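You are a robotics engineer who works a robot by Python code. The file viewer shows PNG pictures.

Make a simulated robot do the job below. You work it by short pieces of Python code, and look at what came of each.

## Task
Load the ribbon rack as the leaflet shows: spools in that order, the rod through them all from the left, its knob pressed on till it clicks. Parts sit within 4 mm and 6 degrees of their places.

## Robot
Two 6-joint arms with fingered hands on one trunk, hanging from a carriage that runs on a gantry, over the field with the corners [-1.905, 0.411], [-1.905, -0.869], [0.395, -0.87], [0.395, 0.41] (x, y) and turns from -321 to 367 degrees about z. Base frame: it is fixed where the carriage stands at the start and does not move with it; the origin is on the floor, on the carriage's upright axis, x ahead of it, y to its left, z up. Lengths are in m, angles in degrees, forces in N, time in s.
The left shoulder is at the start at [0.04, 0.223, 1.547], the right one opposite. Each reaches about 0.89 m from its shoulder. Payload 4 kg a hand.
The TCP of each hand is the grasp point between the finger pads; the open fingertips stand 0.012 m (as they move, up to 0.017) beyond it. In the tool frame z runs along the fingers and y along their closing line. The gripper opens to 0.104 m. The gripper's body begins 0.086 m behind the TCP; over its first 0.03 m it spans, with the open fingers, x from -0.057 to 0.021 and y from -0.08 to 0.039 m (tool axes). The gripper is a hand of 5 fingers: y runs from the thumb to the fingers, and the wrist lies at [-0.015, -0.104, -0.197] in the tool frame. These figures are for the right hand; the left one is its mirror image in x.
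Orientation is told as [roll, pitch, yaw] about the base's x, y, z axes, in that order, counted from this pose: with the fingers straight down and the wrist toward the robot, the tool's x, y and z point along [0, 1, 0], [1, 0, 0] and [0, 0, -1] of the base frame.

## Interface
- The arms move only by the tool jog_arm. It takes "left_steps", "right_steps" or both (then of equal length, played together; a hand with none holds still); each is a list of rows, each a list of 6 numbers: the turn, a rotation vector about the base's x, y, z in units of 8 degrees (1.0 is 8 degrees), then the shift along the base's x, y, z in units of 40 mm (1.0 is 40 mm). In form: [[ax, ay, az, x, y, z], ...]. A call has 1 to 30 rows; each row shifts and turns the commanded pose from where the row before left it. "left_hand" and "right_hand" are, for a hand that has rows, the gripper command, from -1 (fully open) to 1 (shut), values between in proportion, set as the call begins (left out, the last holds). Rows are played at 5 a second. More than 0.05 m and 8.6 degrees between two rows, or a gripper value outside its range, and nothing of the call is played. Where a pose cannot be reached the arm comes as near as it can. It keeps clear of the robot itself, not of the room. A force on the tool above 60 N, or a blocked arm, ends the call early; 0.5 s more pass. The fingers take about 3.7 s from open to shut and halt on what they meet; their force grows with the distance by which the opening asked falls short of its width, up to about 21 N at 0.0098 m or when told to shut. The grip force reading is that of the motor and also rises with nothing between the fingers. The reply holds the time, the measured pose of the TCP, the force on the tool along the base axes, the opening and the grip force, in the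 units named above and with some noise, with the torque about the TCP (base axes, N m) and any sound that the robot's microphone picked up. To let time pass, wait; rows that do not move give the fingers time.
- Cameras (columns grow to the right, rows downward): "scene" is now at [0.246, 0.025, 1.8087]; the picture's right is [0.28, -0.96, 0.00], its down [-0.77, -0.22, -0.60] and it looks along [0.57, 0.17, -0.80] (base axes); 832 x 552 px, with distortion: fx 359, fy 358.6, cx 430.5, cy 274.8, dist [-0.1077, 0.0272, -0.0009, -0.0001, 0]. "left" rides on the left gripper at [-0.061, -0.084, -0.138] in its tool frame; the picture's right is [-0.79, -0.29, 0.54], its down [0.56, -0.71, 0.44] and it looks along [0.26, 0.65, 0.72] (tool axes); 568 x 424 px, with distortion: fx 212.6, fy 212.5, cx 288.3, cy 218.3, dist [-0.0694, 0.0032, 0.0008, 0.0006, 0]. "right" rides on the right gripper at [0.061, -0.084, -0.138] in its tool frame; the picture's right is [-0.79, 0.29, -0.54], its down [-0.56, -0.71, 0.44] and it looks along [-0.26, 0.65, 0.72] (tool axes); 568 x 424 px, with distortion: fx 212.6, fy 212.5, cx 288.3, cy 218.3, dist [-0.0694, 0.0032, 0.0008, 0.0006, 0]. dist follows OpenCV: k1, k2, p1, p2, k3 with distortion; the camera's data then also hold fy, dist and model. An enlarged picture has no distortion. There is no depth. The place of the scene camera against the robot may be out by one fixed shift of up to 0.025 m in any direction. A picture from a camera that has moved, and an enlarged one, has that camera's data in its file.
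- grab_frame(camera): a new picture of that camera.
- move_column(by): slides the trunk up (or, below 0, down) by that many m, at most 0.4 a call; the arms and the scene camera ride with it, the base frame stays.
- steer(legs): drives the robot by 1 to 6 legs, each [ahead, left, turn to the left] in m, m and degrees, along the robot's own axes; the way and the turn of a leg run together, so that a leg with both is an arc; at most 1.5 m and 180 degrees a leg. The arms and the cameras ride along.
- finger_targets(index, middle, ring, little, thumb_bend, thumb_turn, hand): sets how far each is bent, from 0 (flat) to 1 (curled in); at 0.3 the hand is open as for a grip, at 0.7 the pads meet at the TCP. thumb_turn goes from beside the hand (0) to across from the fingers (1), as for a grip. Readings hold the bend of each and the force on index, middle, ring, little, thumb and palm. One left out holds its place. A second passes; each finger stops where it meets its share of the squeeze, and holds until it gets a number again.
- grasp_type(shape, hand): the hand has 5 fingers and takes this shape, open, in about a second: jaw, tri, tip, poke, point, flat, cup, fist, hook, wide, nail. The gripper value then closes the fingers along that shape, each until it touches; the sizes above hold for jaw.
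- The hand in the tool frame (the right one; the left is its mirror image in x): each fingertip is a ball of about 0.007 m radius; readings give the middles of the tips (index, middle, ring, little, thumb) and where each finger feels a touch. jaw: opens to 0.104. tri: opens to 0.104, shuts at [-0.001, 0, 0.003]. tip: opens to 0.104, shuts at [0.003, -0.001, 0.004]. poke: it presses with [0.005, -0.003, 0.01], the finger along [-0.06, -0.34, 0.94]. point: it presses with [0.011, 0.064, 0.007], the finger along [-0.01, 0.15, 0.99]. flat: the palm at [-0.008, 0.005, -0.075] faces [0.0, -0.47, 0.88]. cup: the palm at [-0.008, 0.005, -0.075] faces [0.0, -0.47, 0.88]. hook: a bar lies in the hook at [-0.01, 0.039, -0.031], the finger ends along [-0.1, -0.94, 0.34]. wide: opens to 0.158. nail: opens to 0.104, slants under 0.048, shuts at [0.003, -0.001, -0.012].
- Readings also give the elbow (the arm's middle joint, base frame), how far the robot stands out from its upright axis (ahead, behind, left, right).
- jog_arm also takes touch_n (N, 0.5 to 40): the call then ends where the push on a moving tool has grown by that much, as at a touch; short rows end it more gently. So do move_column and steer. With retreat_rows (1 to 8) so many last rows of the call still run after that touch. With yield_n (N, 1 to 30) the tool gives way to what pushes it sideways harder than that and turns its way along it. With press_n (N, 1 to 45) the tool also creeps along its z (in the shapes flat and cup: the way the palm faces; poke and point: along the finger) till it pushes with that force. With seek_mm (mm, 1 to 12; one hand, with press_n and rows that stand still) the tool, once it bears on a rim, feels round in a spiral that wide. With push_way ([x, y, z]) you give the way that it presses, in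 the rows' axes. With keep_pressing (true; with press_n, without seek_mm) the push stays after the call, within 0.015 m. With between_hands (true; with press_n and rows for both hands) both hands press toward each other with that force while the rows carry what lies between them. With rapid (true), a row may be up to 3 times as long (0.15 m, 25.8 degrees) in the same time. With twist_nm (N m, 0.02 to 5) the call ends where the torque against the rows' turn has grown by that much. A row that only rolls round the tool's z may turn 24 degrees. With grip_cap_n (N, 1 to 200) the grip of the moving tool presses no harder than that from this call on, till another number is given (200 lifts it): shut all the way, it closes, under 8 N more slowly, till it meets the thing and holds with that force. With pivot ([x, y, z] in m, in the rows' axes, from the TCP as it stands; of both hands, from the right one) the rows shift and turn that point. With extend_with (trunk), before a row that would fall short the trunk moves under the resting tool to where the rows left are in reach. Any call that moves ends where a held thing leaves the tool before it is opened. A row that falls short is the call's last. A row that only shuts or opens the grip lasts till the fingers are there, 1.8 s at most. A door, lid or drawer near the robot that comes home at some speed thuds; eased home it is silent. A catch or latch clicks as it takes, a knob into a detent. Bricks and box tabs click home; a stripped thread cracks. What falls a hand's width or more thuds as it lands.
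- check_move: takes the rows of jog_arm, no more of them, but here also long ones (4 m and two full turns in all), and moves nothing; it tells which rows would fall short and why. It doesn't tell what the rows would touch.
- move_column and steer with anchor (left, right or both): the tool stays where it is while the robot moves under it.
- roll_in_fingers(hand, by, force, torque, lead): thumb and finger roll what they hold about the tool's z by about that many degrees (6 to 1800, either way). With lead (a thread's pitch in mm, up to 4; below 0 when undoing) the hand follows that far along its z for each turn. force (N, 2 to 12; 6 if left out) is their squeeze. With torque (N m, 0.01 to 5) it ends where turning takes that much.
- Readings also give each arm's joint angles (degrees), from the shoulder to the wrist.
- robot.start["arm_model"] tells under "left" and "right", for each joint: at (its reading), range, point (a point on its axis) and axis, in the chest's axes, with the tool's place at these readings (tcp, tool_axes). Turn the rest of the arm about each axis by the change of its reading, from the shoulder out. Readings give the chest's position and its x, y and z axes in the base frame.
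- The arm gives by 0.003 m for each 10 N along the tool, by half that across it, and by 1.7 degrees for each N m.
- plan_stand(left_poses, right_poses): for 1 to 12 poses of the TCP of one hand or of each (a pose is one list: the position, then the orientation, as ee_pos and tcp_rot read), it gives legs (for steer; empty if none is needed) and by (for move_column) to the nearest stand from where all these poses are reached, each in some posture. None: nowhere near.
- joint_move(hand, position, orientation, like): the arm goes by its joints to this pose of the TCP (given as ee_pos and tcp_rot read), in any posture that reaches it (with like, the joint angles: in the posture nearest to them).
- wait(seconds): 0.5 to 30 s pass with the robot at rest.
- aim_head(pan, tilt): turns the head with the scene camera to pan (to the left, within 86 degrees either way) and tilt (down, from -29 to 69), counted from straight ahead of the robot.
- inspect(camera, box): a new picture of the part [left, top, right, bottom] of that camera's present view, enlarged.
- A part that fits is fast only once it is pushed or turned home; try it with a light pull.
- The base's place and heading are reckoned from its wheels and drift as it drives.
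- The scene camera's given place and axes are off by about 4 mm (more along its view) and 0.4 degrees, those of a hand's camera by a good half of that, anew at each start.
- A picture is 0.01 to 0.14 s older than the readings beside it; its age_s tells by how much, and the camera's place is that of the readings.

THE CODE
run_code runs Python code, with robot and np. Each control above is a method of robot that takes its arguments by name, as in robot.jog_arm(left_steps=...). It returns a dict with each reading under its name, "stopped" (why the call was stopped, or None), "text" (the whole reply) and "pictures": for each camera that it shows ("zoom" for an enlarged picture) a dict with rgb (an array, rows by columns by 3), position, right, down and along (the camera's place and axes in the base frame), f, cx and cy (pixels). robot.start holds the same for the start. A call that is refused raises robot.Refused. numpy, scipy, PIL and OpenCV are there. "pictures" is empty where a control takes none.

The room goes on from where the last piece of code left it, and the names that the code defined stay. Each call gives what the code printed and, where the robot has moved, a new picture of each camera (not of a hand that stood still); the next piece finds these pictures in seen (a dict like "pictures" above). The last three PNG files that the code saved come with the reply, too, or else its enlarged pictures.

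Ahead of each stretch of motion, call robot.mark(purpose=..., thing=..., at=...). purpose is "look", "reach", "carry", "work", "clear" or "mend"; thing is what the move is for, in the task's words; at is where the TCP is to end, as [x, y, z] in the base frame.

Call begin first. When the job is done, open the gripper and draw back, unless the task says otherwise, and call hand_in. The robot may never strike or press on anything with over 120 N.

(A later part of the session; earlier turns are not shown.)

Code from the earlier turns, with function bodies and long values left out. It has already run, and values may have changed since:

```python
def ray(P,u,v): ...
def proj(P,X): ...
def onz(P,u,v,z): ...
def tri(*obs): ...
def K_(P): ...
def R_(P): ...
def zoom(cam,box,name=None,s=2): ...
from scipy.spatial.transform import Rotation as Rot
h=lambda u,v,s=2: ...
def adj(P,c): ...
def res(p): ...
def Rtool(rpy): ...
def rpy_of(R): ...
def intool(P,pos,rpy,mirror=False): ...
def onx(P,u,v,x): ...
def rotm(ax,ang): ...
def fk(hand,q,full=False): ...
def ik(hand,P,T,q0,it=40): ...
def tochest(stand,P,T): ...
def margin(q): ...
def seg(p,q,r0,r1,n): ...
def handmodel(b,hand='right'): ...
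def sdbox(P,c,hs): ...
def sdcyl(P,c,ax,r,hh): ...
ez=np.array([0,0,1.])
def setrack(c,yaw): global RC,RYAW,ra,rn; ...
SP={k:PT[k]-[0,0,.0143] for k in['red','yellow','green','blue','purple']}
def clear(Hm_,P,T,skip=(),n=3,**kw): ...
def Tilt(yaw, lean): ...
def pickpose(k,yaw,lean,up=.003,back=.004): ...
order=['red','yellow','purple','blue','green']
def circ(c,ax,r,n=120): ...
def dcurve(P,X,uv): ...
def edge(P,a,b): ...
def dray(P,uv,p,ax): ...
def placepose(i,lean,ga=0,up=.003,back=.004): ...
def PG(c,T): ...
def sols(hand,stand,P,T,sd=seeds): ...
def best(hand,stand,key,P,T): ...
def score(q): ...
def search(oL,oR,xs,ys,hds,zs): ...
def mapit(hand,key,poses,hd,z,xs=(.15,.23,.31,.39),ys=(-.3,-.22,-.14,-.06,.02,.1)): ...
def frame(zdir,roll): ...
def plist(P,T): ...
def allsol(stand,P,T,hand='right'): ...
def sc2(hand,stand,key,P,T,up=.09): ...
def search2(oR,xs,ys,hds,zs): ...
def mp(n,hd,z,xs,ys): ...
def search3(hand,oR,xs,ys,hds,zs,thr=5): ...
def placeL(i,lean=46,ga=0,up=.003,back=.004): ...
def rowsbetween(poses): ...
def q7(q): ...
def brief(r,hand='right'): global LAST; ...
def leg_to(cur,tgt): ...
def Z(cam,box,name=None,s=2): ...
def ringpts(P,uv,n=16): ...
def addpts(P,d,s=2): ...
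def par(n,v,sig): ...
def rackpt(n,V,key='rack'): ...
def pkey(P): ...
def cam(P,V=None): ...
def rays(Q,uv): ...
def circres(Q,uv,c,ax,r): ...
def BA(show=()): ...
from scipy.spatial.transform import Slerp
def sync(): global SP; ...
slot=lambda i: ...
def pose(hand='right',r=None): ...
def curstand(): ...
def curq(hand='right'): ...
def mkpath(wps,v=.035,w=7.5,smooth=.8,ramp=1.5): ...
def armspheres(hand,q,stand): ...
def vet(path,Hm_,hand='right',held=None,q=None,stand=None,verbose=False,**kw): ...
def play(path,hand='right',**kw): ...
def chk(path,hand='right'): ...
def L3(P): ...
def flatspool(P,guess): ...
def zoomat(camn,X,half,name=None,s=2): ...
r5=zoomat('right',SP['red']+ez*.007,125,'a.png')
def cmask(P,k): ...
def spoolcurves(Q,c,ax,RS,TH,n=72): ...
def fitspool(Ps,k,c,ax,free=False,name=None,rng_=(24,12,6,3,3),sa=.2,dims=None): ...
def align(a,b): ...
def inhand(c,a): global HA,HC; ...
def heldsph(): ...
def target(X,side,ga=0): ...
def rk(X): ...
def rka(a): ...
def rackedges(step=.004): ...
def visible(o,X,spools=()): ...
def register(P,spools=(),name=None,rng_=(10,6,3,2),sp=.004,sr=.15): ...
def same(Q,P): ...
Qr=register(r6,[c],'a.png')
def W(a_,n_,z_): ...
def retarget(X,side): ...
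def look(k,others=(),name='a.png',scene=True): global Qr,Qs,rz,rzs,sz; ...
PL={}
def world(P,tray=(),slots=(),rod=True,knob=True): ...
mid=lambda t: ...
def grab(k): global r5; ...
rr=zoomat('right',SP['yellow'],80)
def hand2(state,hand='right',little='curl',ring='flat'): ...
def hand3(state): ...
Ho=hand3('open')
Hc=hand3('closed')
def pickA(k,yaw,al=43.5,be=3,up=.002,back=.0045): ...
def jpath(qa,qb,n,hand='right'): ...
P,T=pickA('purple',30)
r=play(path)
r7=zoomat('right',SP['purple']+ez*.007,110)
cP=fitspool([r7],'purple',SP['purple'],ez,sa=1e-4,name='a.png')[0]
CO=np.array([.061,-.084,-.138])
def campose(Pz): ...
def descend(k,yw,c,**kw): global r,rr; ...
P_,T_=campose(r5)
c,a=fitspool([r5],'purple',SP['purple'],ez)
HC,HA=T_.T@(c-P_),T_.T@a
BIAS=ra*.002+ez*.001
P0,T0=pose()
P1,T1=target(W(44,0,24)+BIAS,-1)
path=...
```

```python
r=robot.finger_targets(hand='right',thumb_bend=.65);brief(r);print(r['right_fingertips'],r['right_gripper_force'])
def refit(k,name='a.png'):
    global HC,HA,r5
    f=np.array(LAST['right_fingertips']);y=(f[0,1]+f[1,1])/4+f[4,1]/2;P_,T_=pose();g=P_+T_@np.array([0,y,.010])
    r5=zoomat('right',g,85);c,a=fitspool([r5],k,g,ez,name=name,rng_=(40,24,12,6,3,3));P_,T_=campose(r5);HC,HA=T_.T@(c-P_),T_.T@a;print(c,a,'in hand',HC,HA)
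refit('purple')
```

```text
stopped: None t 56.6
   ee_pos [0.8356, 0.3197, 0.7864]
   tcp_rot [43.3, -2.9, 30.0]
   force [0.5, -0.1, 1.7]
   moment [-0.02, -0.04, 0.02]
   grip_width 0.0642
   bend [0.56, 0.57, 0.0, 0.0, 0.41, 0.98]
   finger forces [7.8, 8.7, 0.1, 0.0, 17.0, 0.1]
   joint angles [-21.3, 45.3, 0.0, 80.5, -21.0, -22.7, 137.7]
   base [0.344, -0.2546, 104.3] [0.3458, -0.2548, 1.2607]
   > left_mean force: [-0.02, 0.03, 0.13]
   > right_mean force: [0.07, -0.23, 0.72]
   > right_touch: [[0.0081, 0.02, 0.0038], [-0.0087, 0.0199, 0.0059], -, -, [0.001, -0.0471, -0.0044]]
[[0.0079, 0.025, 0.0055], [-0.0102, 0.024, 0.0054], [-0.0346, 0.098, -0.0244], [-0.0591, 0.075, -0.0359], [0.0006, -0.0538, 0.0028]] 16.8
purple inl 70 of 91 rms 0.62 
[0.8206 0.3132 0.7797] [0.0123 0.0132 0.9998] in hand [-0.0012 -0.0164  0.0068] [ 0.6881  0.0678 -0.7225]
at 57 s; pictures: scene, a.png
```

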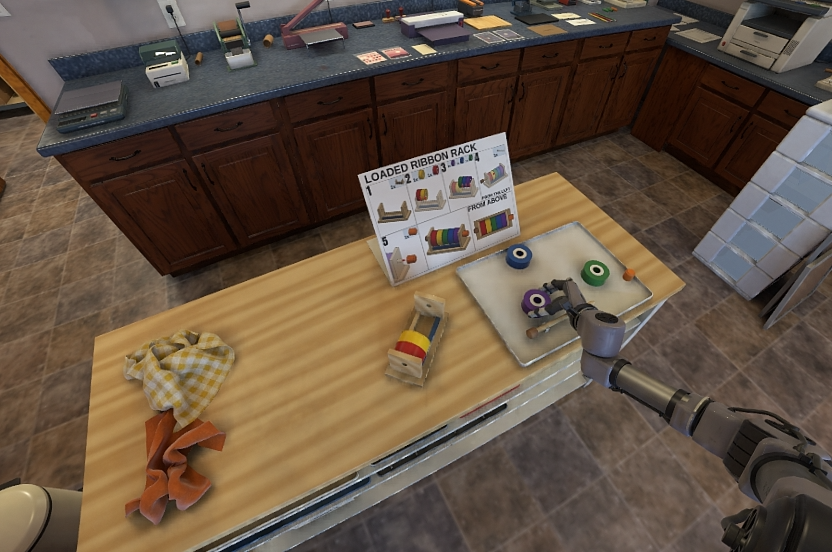

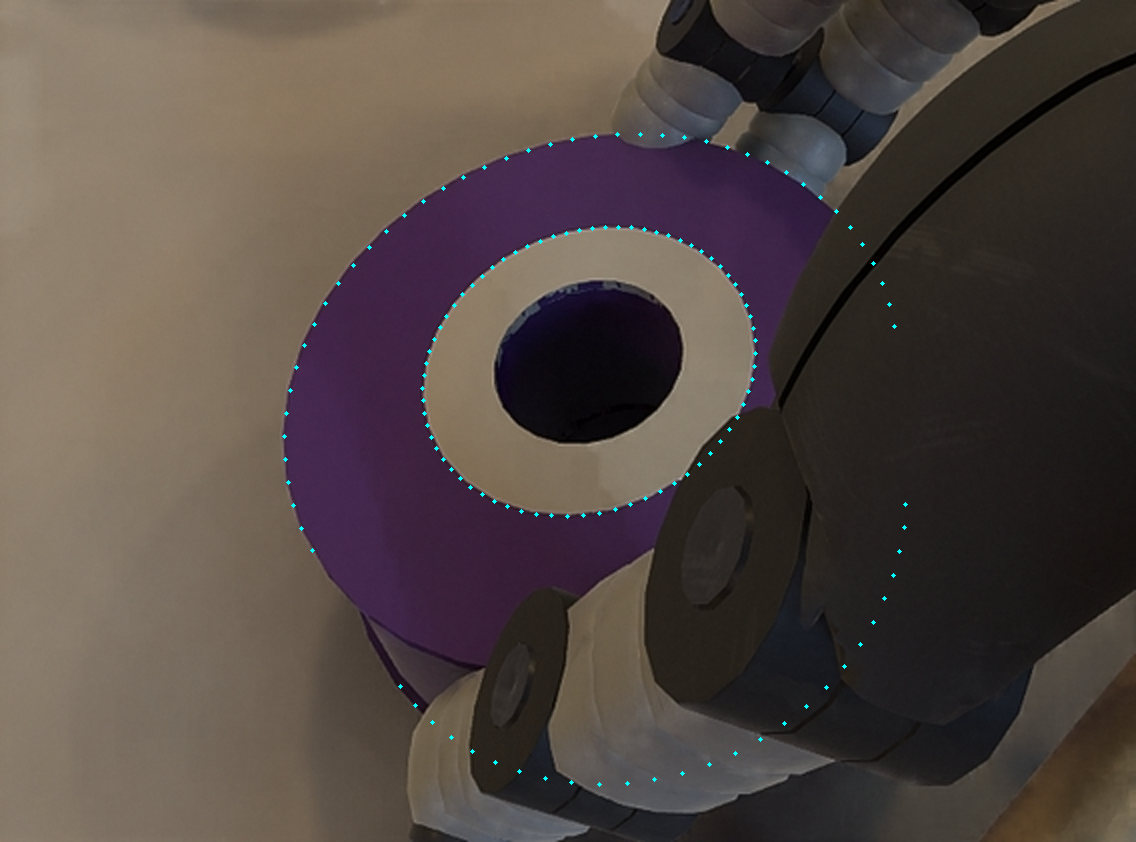

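```python
def handnow(tips=None):
    f=np.array(LAST['right_fingertips'] if tips is None else tips);o=Ho[0].copy();lab=Ho[1]
    for k,j,yo,yc in(('i',0,.053,.0415),('m',1,.0535,.043),('t',4,-.052,-.0355)):
        m=np.isin(lab,[k+'0',k+'1',k+'2']);t=(f[j,1]-yo)/(yc-yo);o[m]=Ho[0][m]+(Hc[0][m]-Ho[0][m])*t
    return o,lab
Hn=handnow();print(clear(Hn,*target(W(58.4,0,-7.6),-1)))
P0,T0=campose(r5);P1,T1=target(W(42,0,26)+BIAS,-1)
sl=Slerp([0,1],Rot.from_matrix([T0,T1]))
path=mkpath([(P0,T0),(P0+ez*.05+np.array([-.005,.01,0]),T0),(np.array([.76,.37,.905]),mid(.3)),(P1+ez*.075-rn*.025,mid(.97)),(P1,T1)],v=np.array([.022,.035,.035,.02]),smooth=1.2,w=8)
vet(path,Hn,held=heldsph(),tray=order[3:]);chk(path)
robot.mark(purpose='carry',thing='purple spool',at=L3(target(W(58.4,0,-7.6),-1)[0]))
r=play(path);print(r['right_fingertips'])
c,a=look('purple',['red','yellow'],scene=False)
```

```text
[(5.0, 'upR', 'm2'), (8.6, 'in_yellow', 'thenar'), (18.0, 'rails', 'i2')]
rows 24 hand [(2.8, 'trayfloor', 'l2', 0), (9.8, 'trayfloor', 'l2', 1), (19.0, 'upR', 'm2', 24)] arm (69.6, 'rimR', 'arm', 0)
 q end [  9.  -0.  98. -12. -52. -47.] min margin 23 max q6 -23 max dq 12 ik err 0.1
 held [(0.6, 'trayfloor'), (7.5, 'trayfloor'), (26.7, 'trayfloor'), (43.4, 'rod'), (58.0, 'rod'), (68.2, 'trayfloor'), (77.8, 'trayfloor'), (86.1, 'rimN'), (90.3, 'rimN'), (89.0, 'rimN'), (87.4, 'rimN'), (83.0, 'upR'), (68.9, 'upR'), (56.3, 'upR'), (46.4, 'upR'), (38.7, 'upR'), (33.0, 'upR'), (30.4, 'upR'), (32.6, 'upR'), (36.8, 'upR'), (27.9, 'upR'), (16.6, 'upR'), (14.8, 'upR'), (14.7, 'upR'), (14.7, 'upR')]
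every row is in reach
stopped: None t 61.8
   ee_pos [0.5294, 0.3937, 0.8541]
   tcp_rot [-46.2, 0.0, 137.4]
   force [0.5, 0.2, -0.3]
   moment [-0.02, -0.01, -0.01]
   grip_width 0.0643
   bend [0.56, 0.57, 0.0, 0.0, 0.41, 0.98]
   finger forces [8.3, 7.6, 0.0, 0.1, 16.2, 0.0]
   joint angles [8.8, 0.2, 0.0, 98.7, -11.3, -52.1, -46.8]
   base [0.344, -0.2546, 104.3] [0.3458, -0.2547, 1.2607]
   > right_touch: [[0.0083, 0.0203, 0.0039], [-0.0081, 0.0195, 0.0061], -, -, [0.0015, -0.048, -0.0022]]
   > right joints allow a turn about the tool's z of: [30.0, -150.0]
[[0.0079, 0.025, 0.0055], [-0.0102, 0.024, 0.0054], [-0.0346, 0.098, -0.0244], [-0.0591, 0.075, -0.0359], [0.0006, -0.0538, 0.0028]]
reg right inl 62 of 63 rack appears shifted (a,n,z mm) [ 0.7 -0.   1.6] rot [-0.01  0.01 -0.01]
purple inl 101 of 104 rms 0.33 
 hand cam [44.7 -2.2 26.2] [-1.1 -3.9]
at 62 s; pictures: scene, right, c.png, b.png, a.png
```

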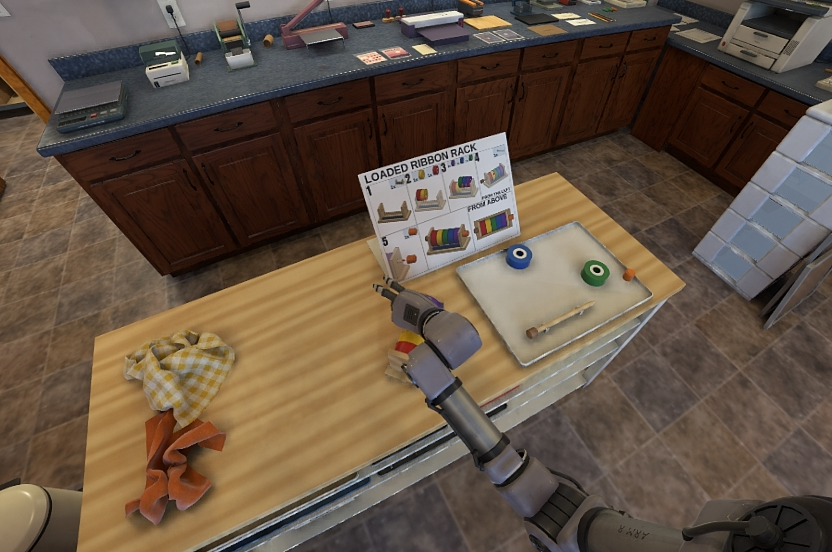

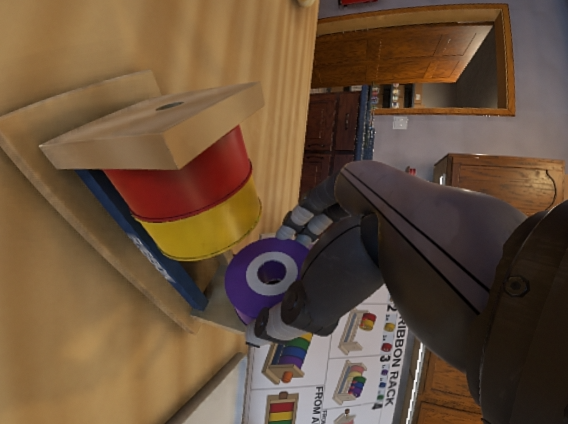

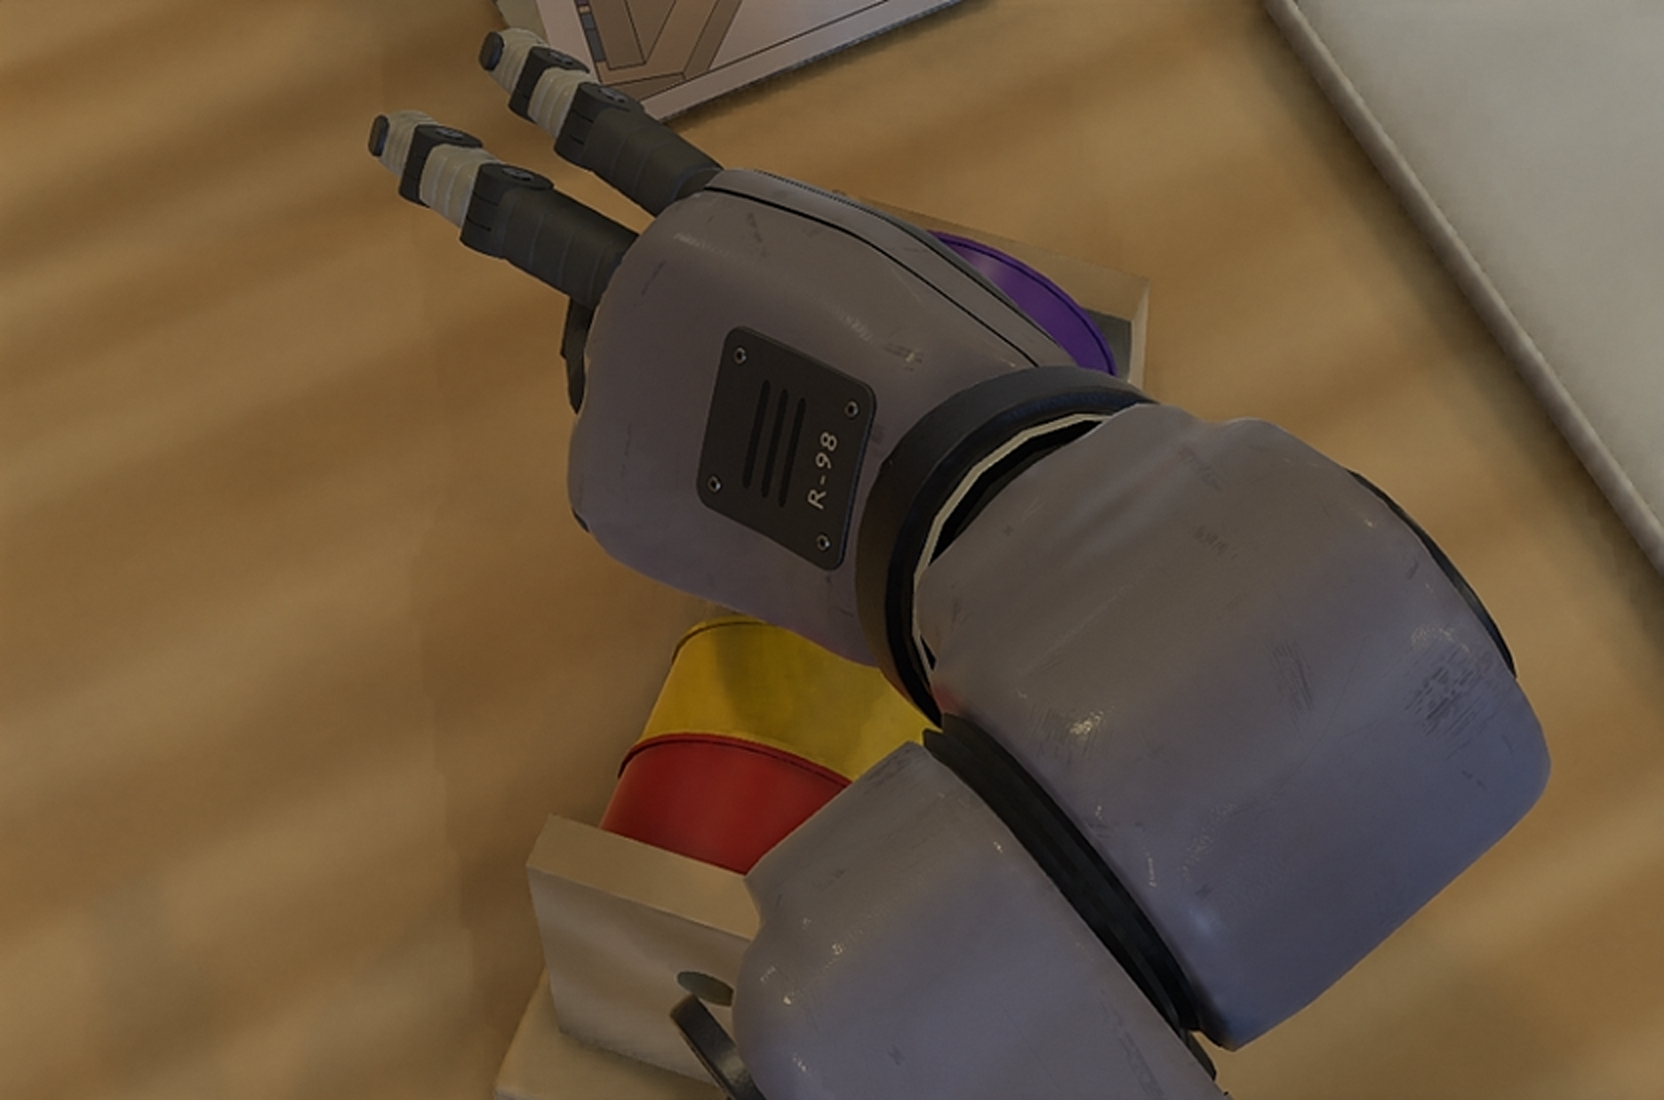

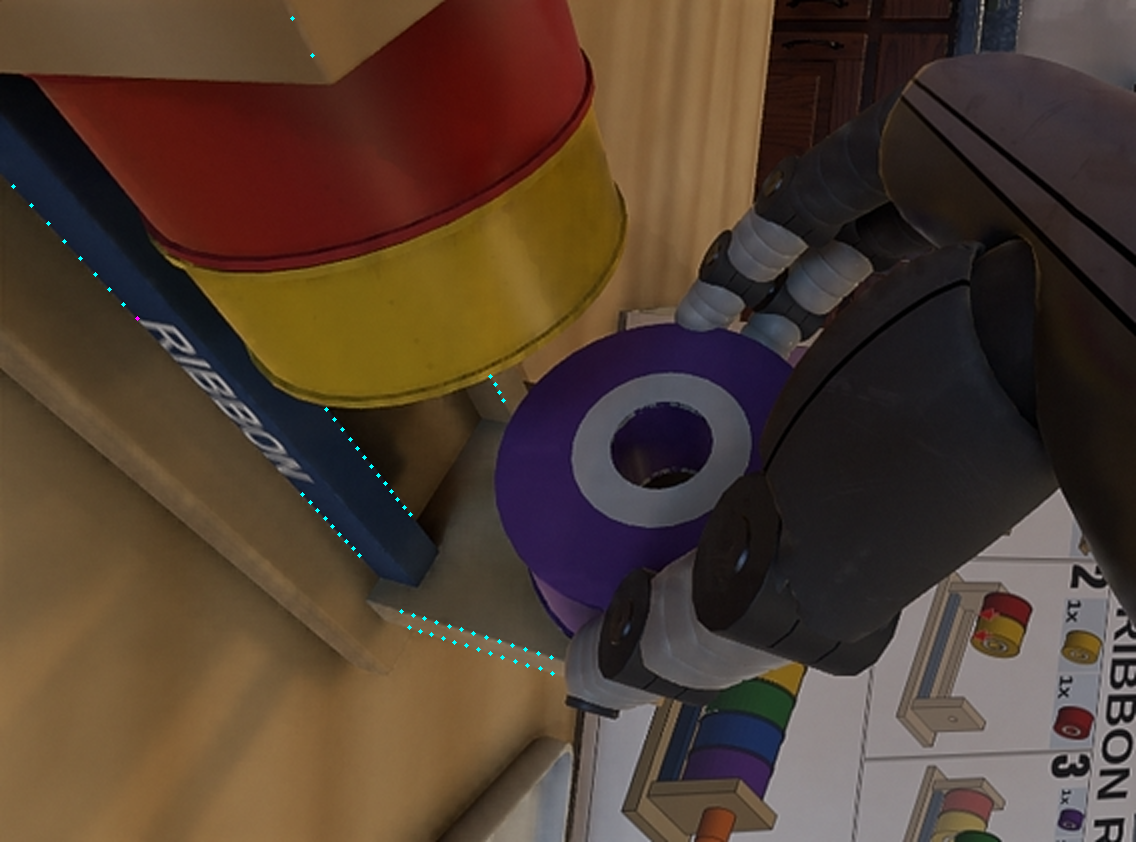

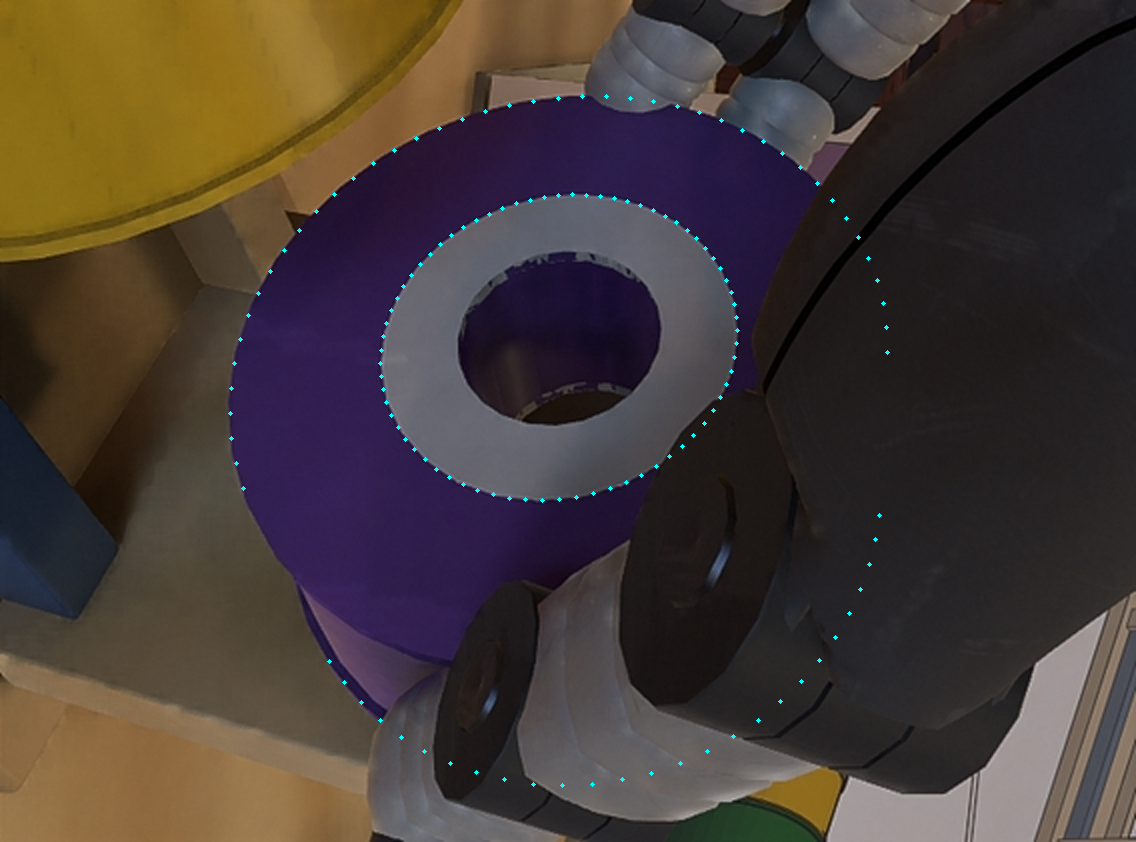

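```python
def lookA(k):
    global Qr,rz,rzs
    P_,T_=pose();c,a=P_+T_@HC,T_@HA
    rz=Z('right',[20,60,340,370]);rzs=zoomat('right',c,75)
    Qr=register(rz,[c]+[PL[o] for o in PL if o!=k],'b.png',rng_=(12,6,3,2,2))
    c,a=fitspool([same(Qr,rzs)],k,c,a,name='a.png');print(' hand cam',rk(c),rka(a));return c,a
c,a=lookA('purple')
inhand(c,a)
path=mkpath([pose(),retarget(W(55.5,0,6),-1),retarget(W(58.2,0,-7.0),-1)],v=np.array([.005,.003]),ramp=.5,smooth=.5)
vet(path,Hn,held=heldsph());print(clear(Hn,*path[-1],n=4))
```

```text
reg right inl 135 of 139 rack appears shifted (a,n,z mm) [ 0.8 -0.1  1.9] rot [ 0.06 -0.14 -0.2 ]
purple inl 101 of 103 rms 0.34 
 hand cam [44.4 -2.3 26.1] [-1.4 -3.7]
in hand [ 0.0015 -0.0163  0.0069] [ 0.6415  0.0903 -0.7618]
rows 10 hand [(4.8, 'upR', 'm2', 10), (5.2, 'upR', 'm2', 9), (5.8, 'upR', 'm2', 8)] arm (60.9, 'upL', 'arm', 10)
 q end [  8.   1.  91. -13. -42. -47.] min margin 23 max q6 -42 max dq 2 ik err 0.1
 held [(13.3, 'upR'), (11.7, 'upR'), (9.3, 'upR'), (7.3, 'upR'), (5.3, 'upR'), (3.4, 'upR'), (2.7, 'upR'), (2.1, 'upR'), (1.5, 'upR'), (0.9, 'upR'), (0.5, 'upR')]
[(4.8, 'upR', 'm2'), (7.7, 'in_yellow', 'thenar'), (20.1, 'rails', 'i2'), (21.4, 'in_red', 'palm')]
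at 62 s; pictures: b.png, a.png
```

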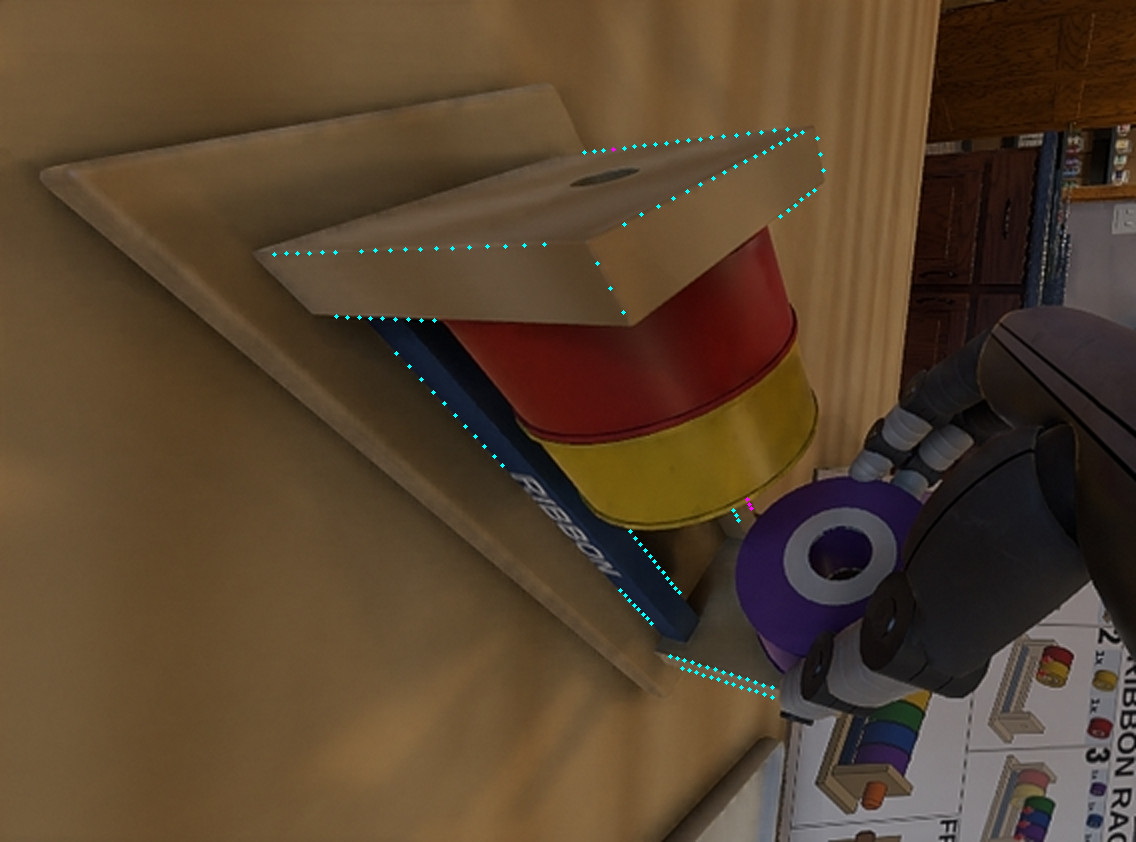

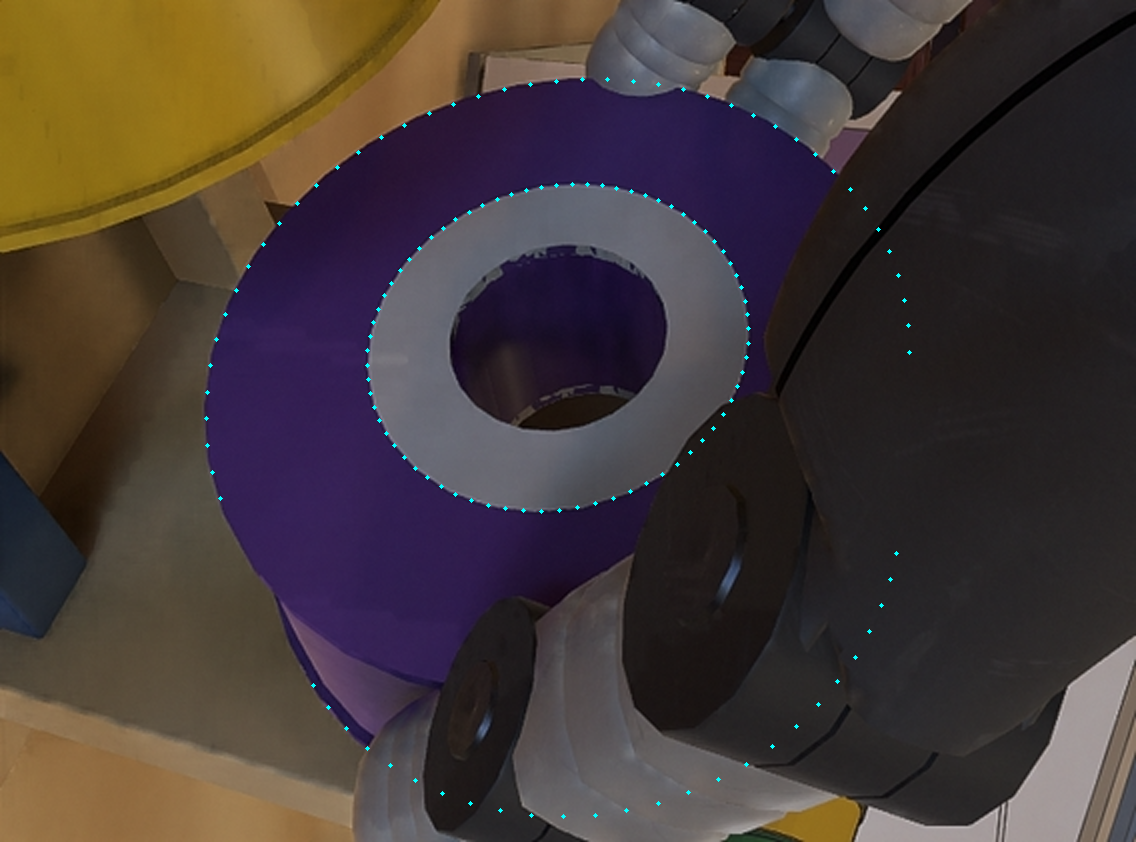

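```python
r=play(path,touch_n=2.5)
c,a=lookA('purple')
```

```text
stopped: None t 64.2
   ee_pos [0.5364, 0.4047, 0.8212]
   tcp_rot [-50.0, 0.4, 139.1]
   force [-0.1, -0.8, 1.7]
   moment [0.02, 0.0, 0.01]
   grip_width 0.0643
   bend [0.56, 0.57, 0.0, 0.0, 0.41, 0.98]
   finger forces [8.4, 7.8, 0.1, 0.0, 16.6, 0.1]
   joint angles [8.2, 1.1, 0.0, 91.0, -13.0, -41.8, -47.2]
   base [0.344, -0.2546, 104.3] [0.3459, -0.2547, 1.2607]
   > right_touch: [[0.0082, 0.021, 0.0042], [-0.0079, 0.0194, 0.006], -, -, [0.0009, -0.0482, -0.0045]]
   > right joints allow a turn about the tool's z of: [20.0, -170.0]
reg right inl 96 of 110 rack appears shifted (a,n,z mm) [ 0.5 -0.6  0.2] rot [ 0.12 -0.02 -0.01]
purple inl 64 of 68 rms 0.35 
 hand cam [58.   2.4 -6.9] [ 0.5 -0.1]
at 64 s; pictures: scene, right, b.png, a.png
```

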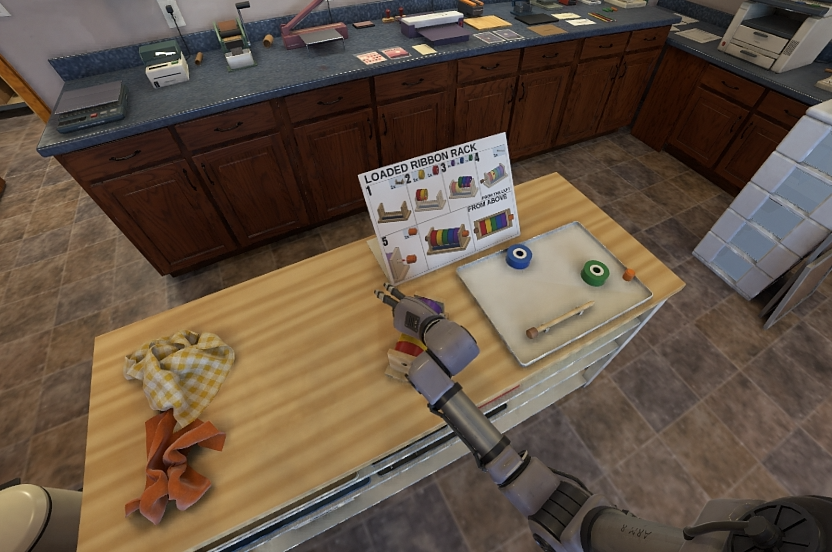

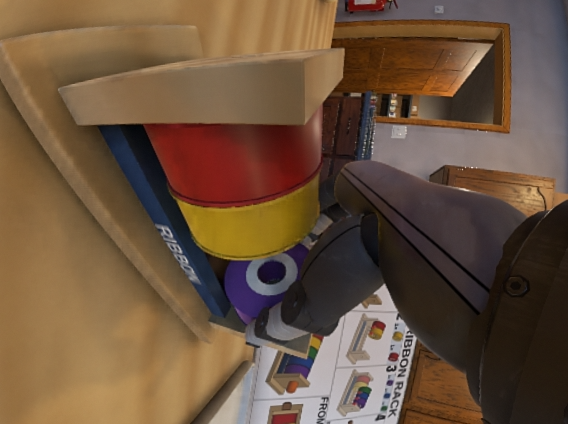

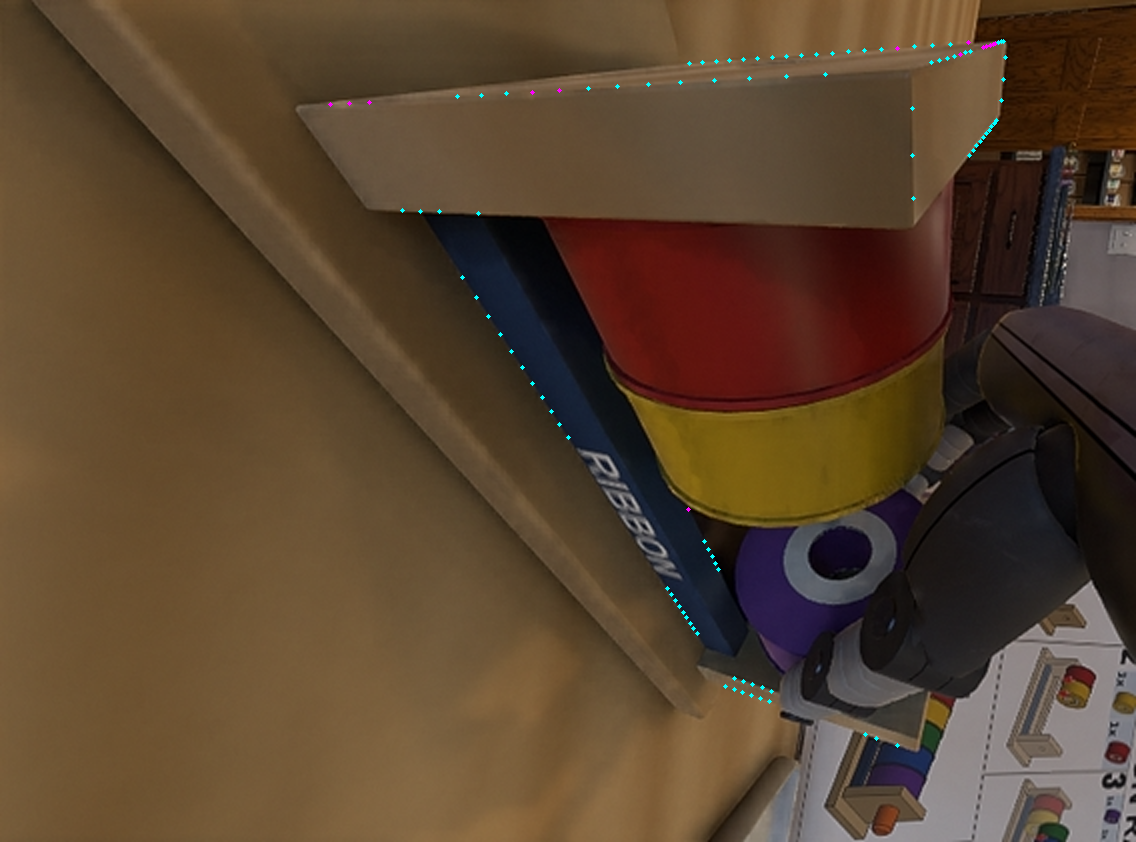

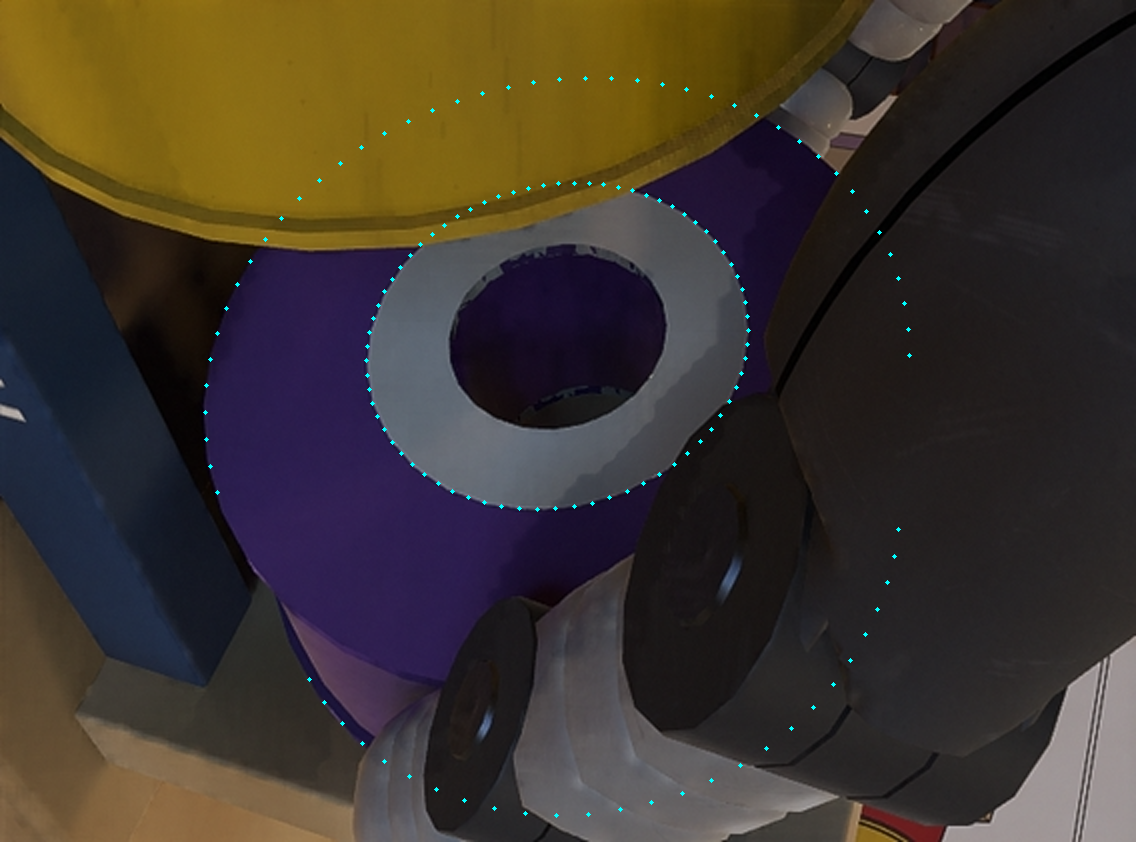

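```python
P_,T_=pose()
r=play([(P_,T_),(P_+ra*.0006-rn*.0018-ez*.0006,T_)])
c,a=lookA('purple')
if abs(rk(c)[0]-58.5)<.9 and abs(rk(c)[1])<2:
    robot.mark(purpose='clear',thing='purple spool',at=L3(P_))
    r=robot.finger_targets(hand='right',index=.35,middle=.35,thumb_bend=.3);brief(r);print(r['right_fingertips'])
    c,a=lookA('purple')
```

```text
stopped: None t 64.7
   ee_pos [0.5369, 0.4033, 0.8194]
   tcp_rot [-50.0, 0.4, 139.1]
   force [0.7, -0.1, 2.0]
   moment [0.04, -0.02, -0.01]
   grip_width 0.0643
   bend [0.56, 0.57, 0.0, 0.0, 0.41, 0.98]
   finger forces [8.5, 8.2, 0.1, 0.1, 16.5, 0.0]
   joint angles [7.9, 1.2, 0.0, 91.2, -12.9, -41.7, -47.1]
   base [0.344, -0.2545, 104.3] [0.3459, -0.2546, 1.2607]
   > right_touch: [[0.0079, 0.021, 0.0043], [-0.008, 0.0189, 0.0053], -, -, [0.0008, -0.0478, -0.0031]]
   > right joints allow a turn about the tool's z of: [10.0, -170.0]
reg right inl 98 of 108 rack appears shifted (a,n,z mm) [ 0.7 -0.2 -0.6] rot [ 0.04  0.01 -0.05]
purple inl 70 of 73 rms 0.39 
 hand cam [58.2  0.7 -7.6] [0.4 0. ]
stopped: None t 66.0
   ee_pos [0.5374, 0.4035, 0.8192]
   tcp_rot [-50.0, 0.5, 139.1]
   force [0.0, 0.8, -0.7]
   moment [0.02, 0.02, 0.01]
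   grip_width 0.1084
   bend [0.35, 0.35, 0.0, 0.0, 0.0, 0.99]
   finger forces [0.0, 0.0, 0.1, 0.0, 0.0, 0.0]
   joint angles [7.9, 1.2, 0.0, 91.1, -12.9, -41.6, -47.1]
   base [0.344, -0.2546, 104.3] [0.3458, -0.2547, 1.2607]
   > left_mean force: [0.1, -0.03, 0.15]
   > right_mean force: [-0.06, -0.2, 0.95]
[[0.0098, 0.0513, 0.0047], [-0.01, 0.052, 0.0036], [-0.0346, 0.098, -0.0244], [-0.0591, 0.075, -0.0359], [-0.0026, -0.0713, -0.0043]]
reg right inl 88 of 114 rack appears shifted (a,n,z mm) [0.3 0.2 0.7] rot [-0.03  0.02  0.18]
purple inl 77 of 80 rms 0.38 
 hand cam [59.   0.2 -8.8] [ 0.  -0.5]
at 66 s; pictures: scene, right, b.png, a.png
```

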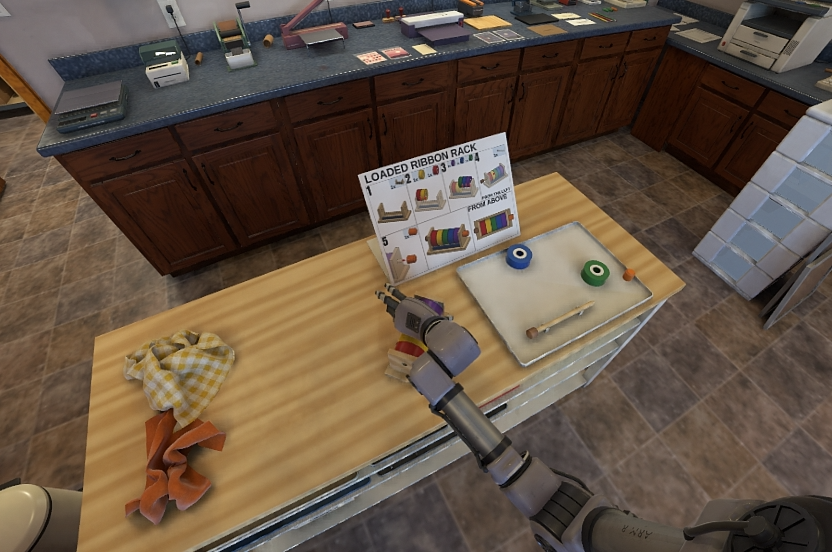

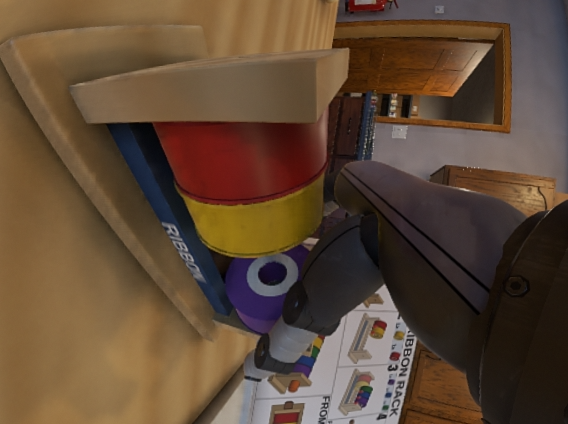

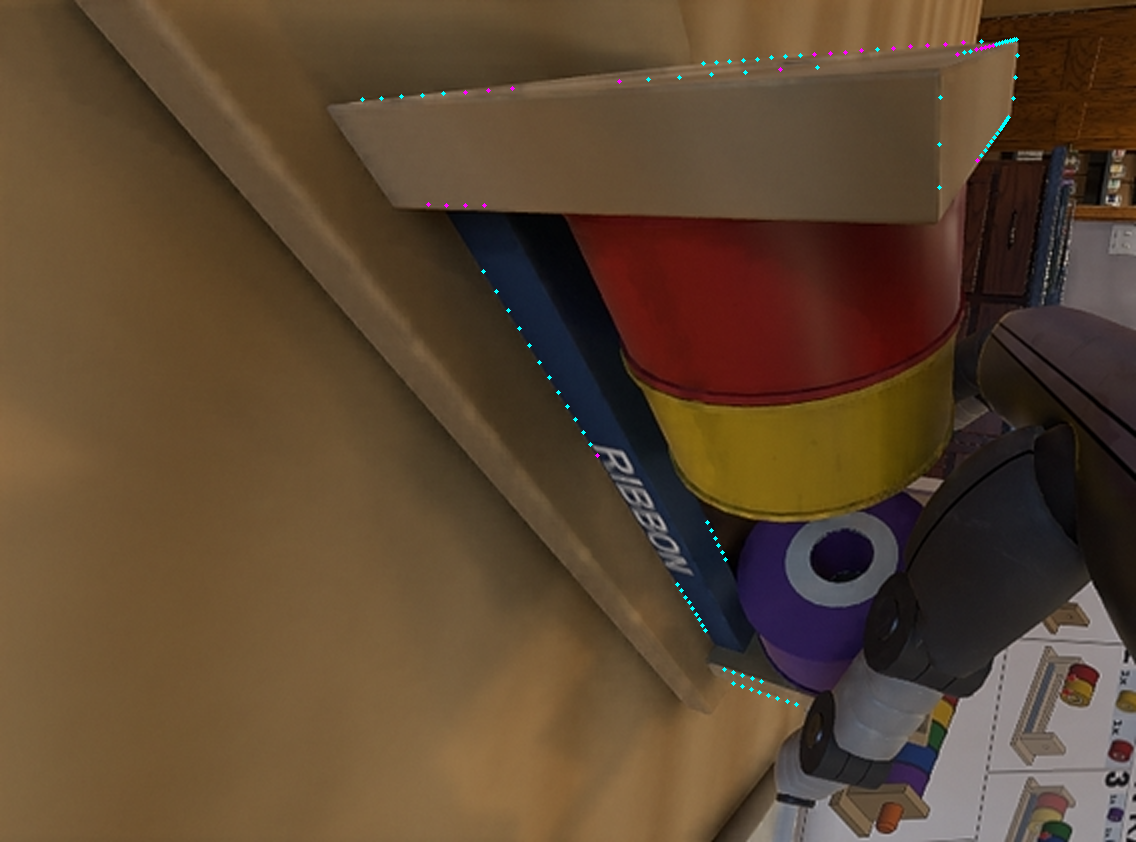

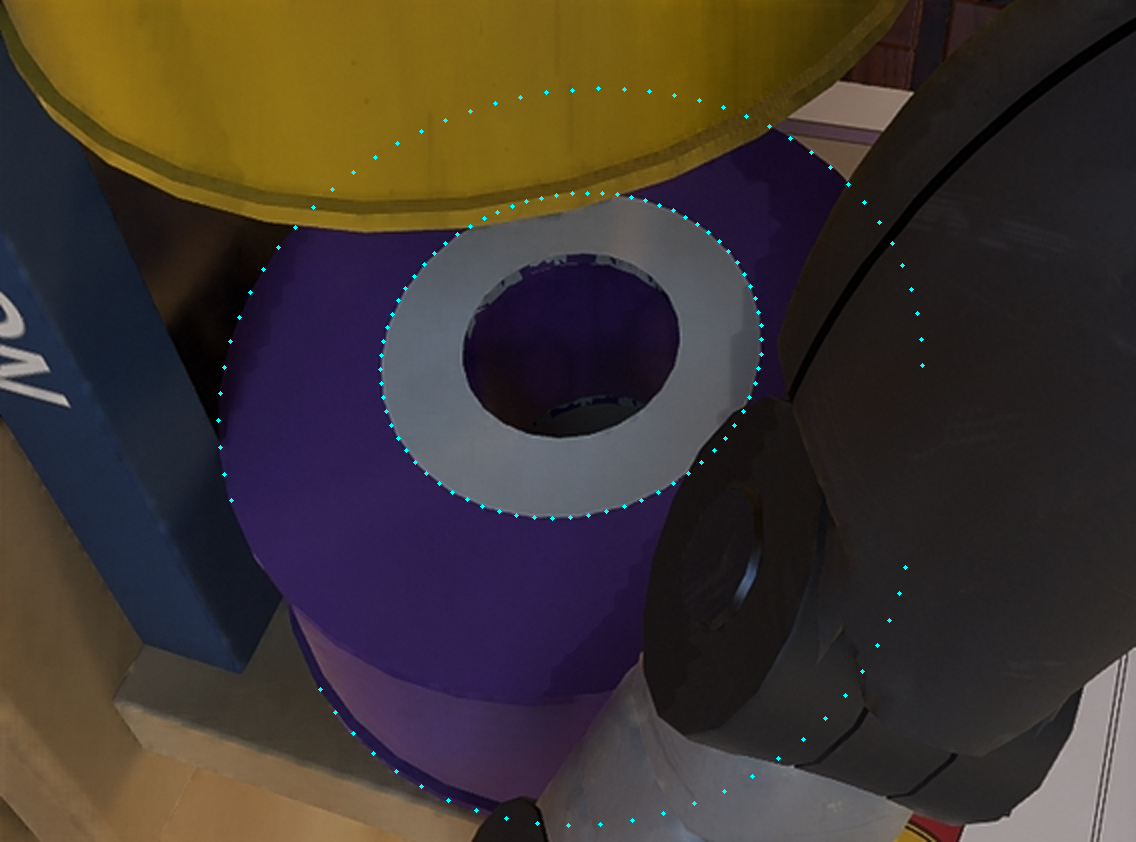

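```python
PL['purple']=W(58.6,0,-7.8)
P0,T0=pose();P,T=pickA('blue',28,al=45,be=4)
print(clear(Ho,P,T,tray=['green']))
sl=Slerp([0,1],Rot.from_matrix([T0,T]))
path=mkpath([(P0,T0),(P0+ez*.075-rn*.012,T0),(np.array([.69,.40,.915]),mid(.55)),(P+ez*.085+np.array([-.02,-.015,0]),T),(P+ez*.04,T)],v=np.array([.022,.035,.035,.02]),smooth=1.2,w=8)
vet(path,handnow(),tray=order[3:]);chk(path)
robot.mark(purpose='reach',thing='blue spool',at=L3(P))
r=play(path);print(path[-1][0],r['right_fingertips'])
r7=zoomat('right',SP['blue']+ez*.007,110);cP=fitspool([r7],'blue',SP['blue'],ez,sa=1e-4,name='a.png')[0];print(cP,SP['blue'])
sz=zoomat('scene',RC,70,'c.png');Qs=register(sz,list(PL.values()))
for k in PL:
    c,a=fitspool([Qs],k,PL[k],ra,rng_=(6,3,3));print(rk(c),rka(a))
```

```text
[(1.3, 'trayfloor', 'l2'), (4.8, 'table', 'l2'), (18.1, 'rimL', 'i2')]
rows 25 hand [(6.7, 'in_yellow', 'thenar', 0), (11.1, 'in_purple', 't1', 1), (17.4, 'upR', 't2', 2)] arm (60.2, 'upL', 'arm', 0)
 q end [ 12.  40.  58.   6. -22.  95.] min margin 24 max q6 -22 max dq 11 ik err 0.1
every row is in reach
stopped: None t 71.4
   ee_pos [0.8781, 0.4529, 0.8252]
   tcp_rot [45.1, -3.9, 28.1]
   force [0.2, -0.1, 0.2]
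   moment [-0.04, -0.02, -0.01]
   grip_width 0.1095
   bend [0.35, 0.35, 0.0, 0.0, 0.0, 0.99]
   finger forces [0.0, 0.0, 0.0, 0.1, 0.0, 0.1]
   joint angles [11.6, 39.8, 0.0, 57.5, 6.6, -21.9, 95.0]
   base [0.344, -0.2546, 104.3] [0.3457, -0.2548, 1.2607]
   > right joints allow a turn about the tool's z of: [80.0, -20.0]
[0.8785 0.453  0.8252] [[0.0101, 0.0524, 0.004], [-0.01, 0.052, 0.0036], [-0.0346, 0.098, -0.0244], [-0.0591, 0.075, -0.0359], [-0.0026, -0.0713, -0.0043]]
blue inl 94 of 94 rms 0.52 
[0.8753 0.463  0.7785] [0.8761 0.4624 0.7783]
reg scene inl 166 of 172 rack appears shifted (a,n,z mm) [-0.9  0.7  1.6] rot [-0.02  0.    0.04]
red inl 34 of 34 rms 0.17 
[-57.1   1.  -10.9] [0.4 0.2]
yellow inl 33 of 34 rms 0.32 
[-26.2   1.8 -15.4] [ 0.4 -0.6]
purple inl 133 of 140 rms 0.32 
[59.3 -0.  -9.4] [-0.2 -0.2]
at 71 s; pictures: scene, right, a.png, c.png
```

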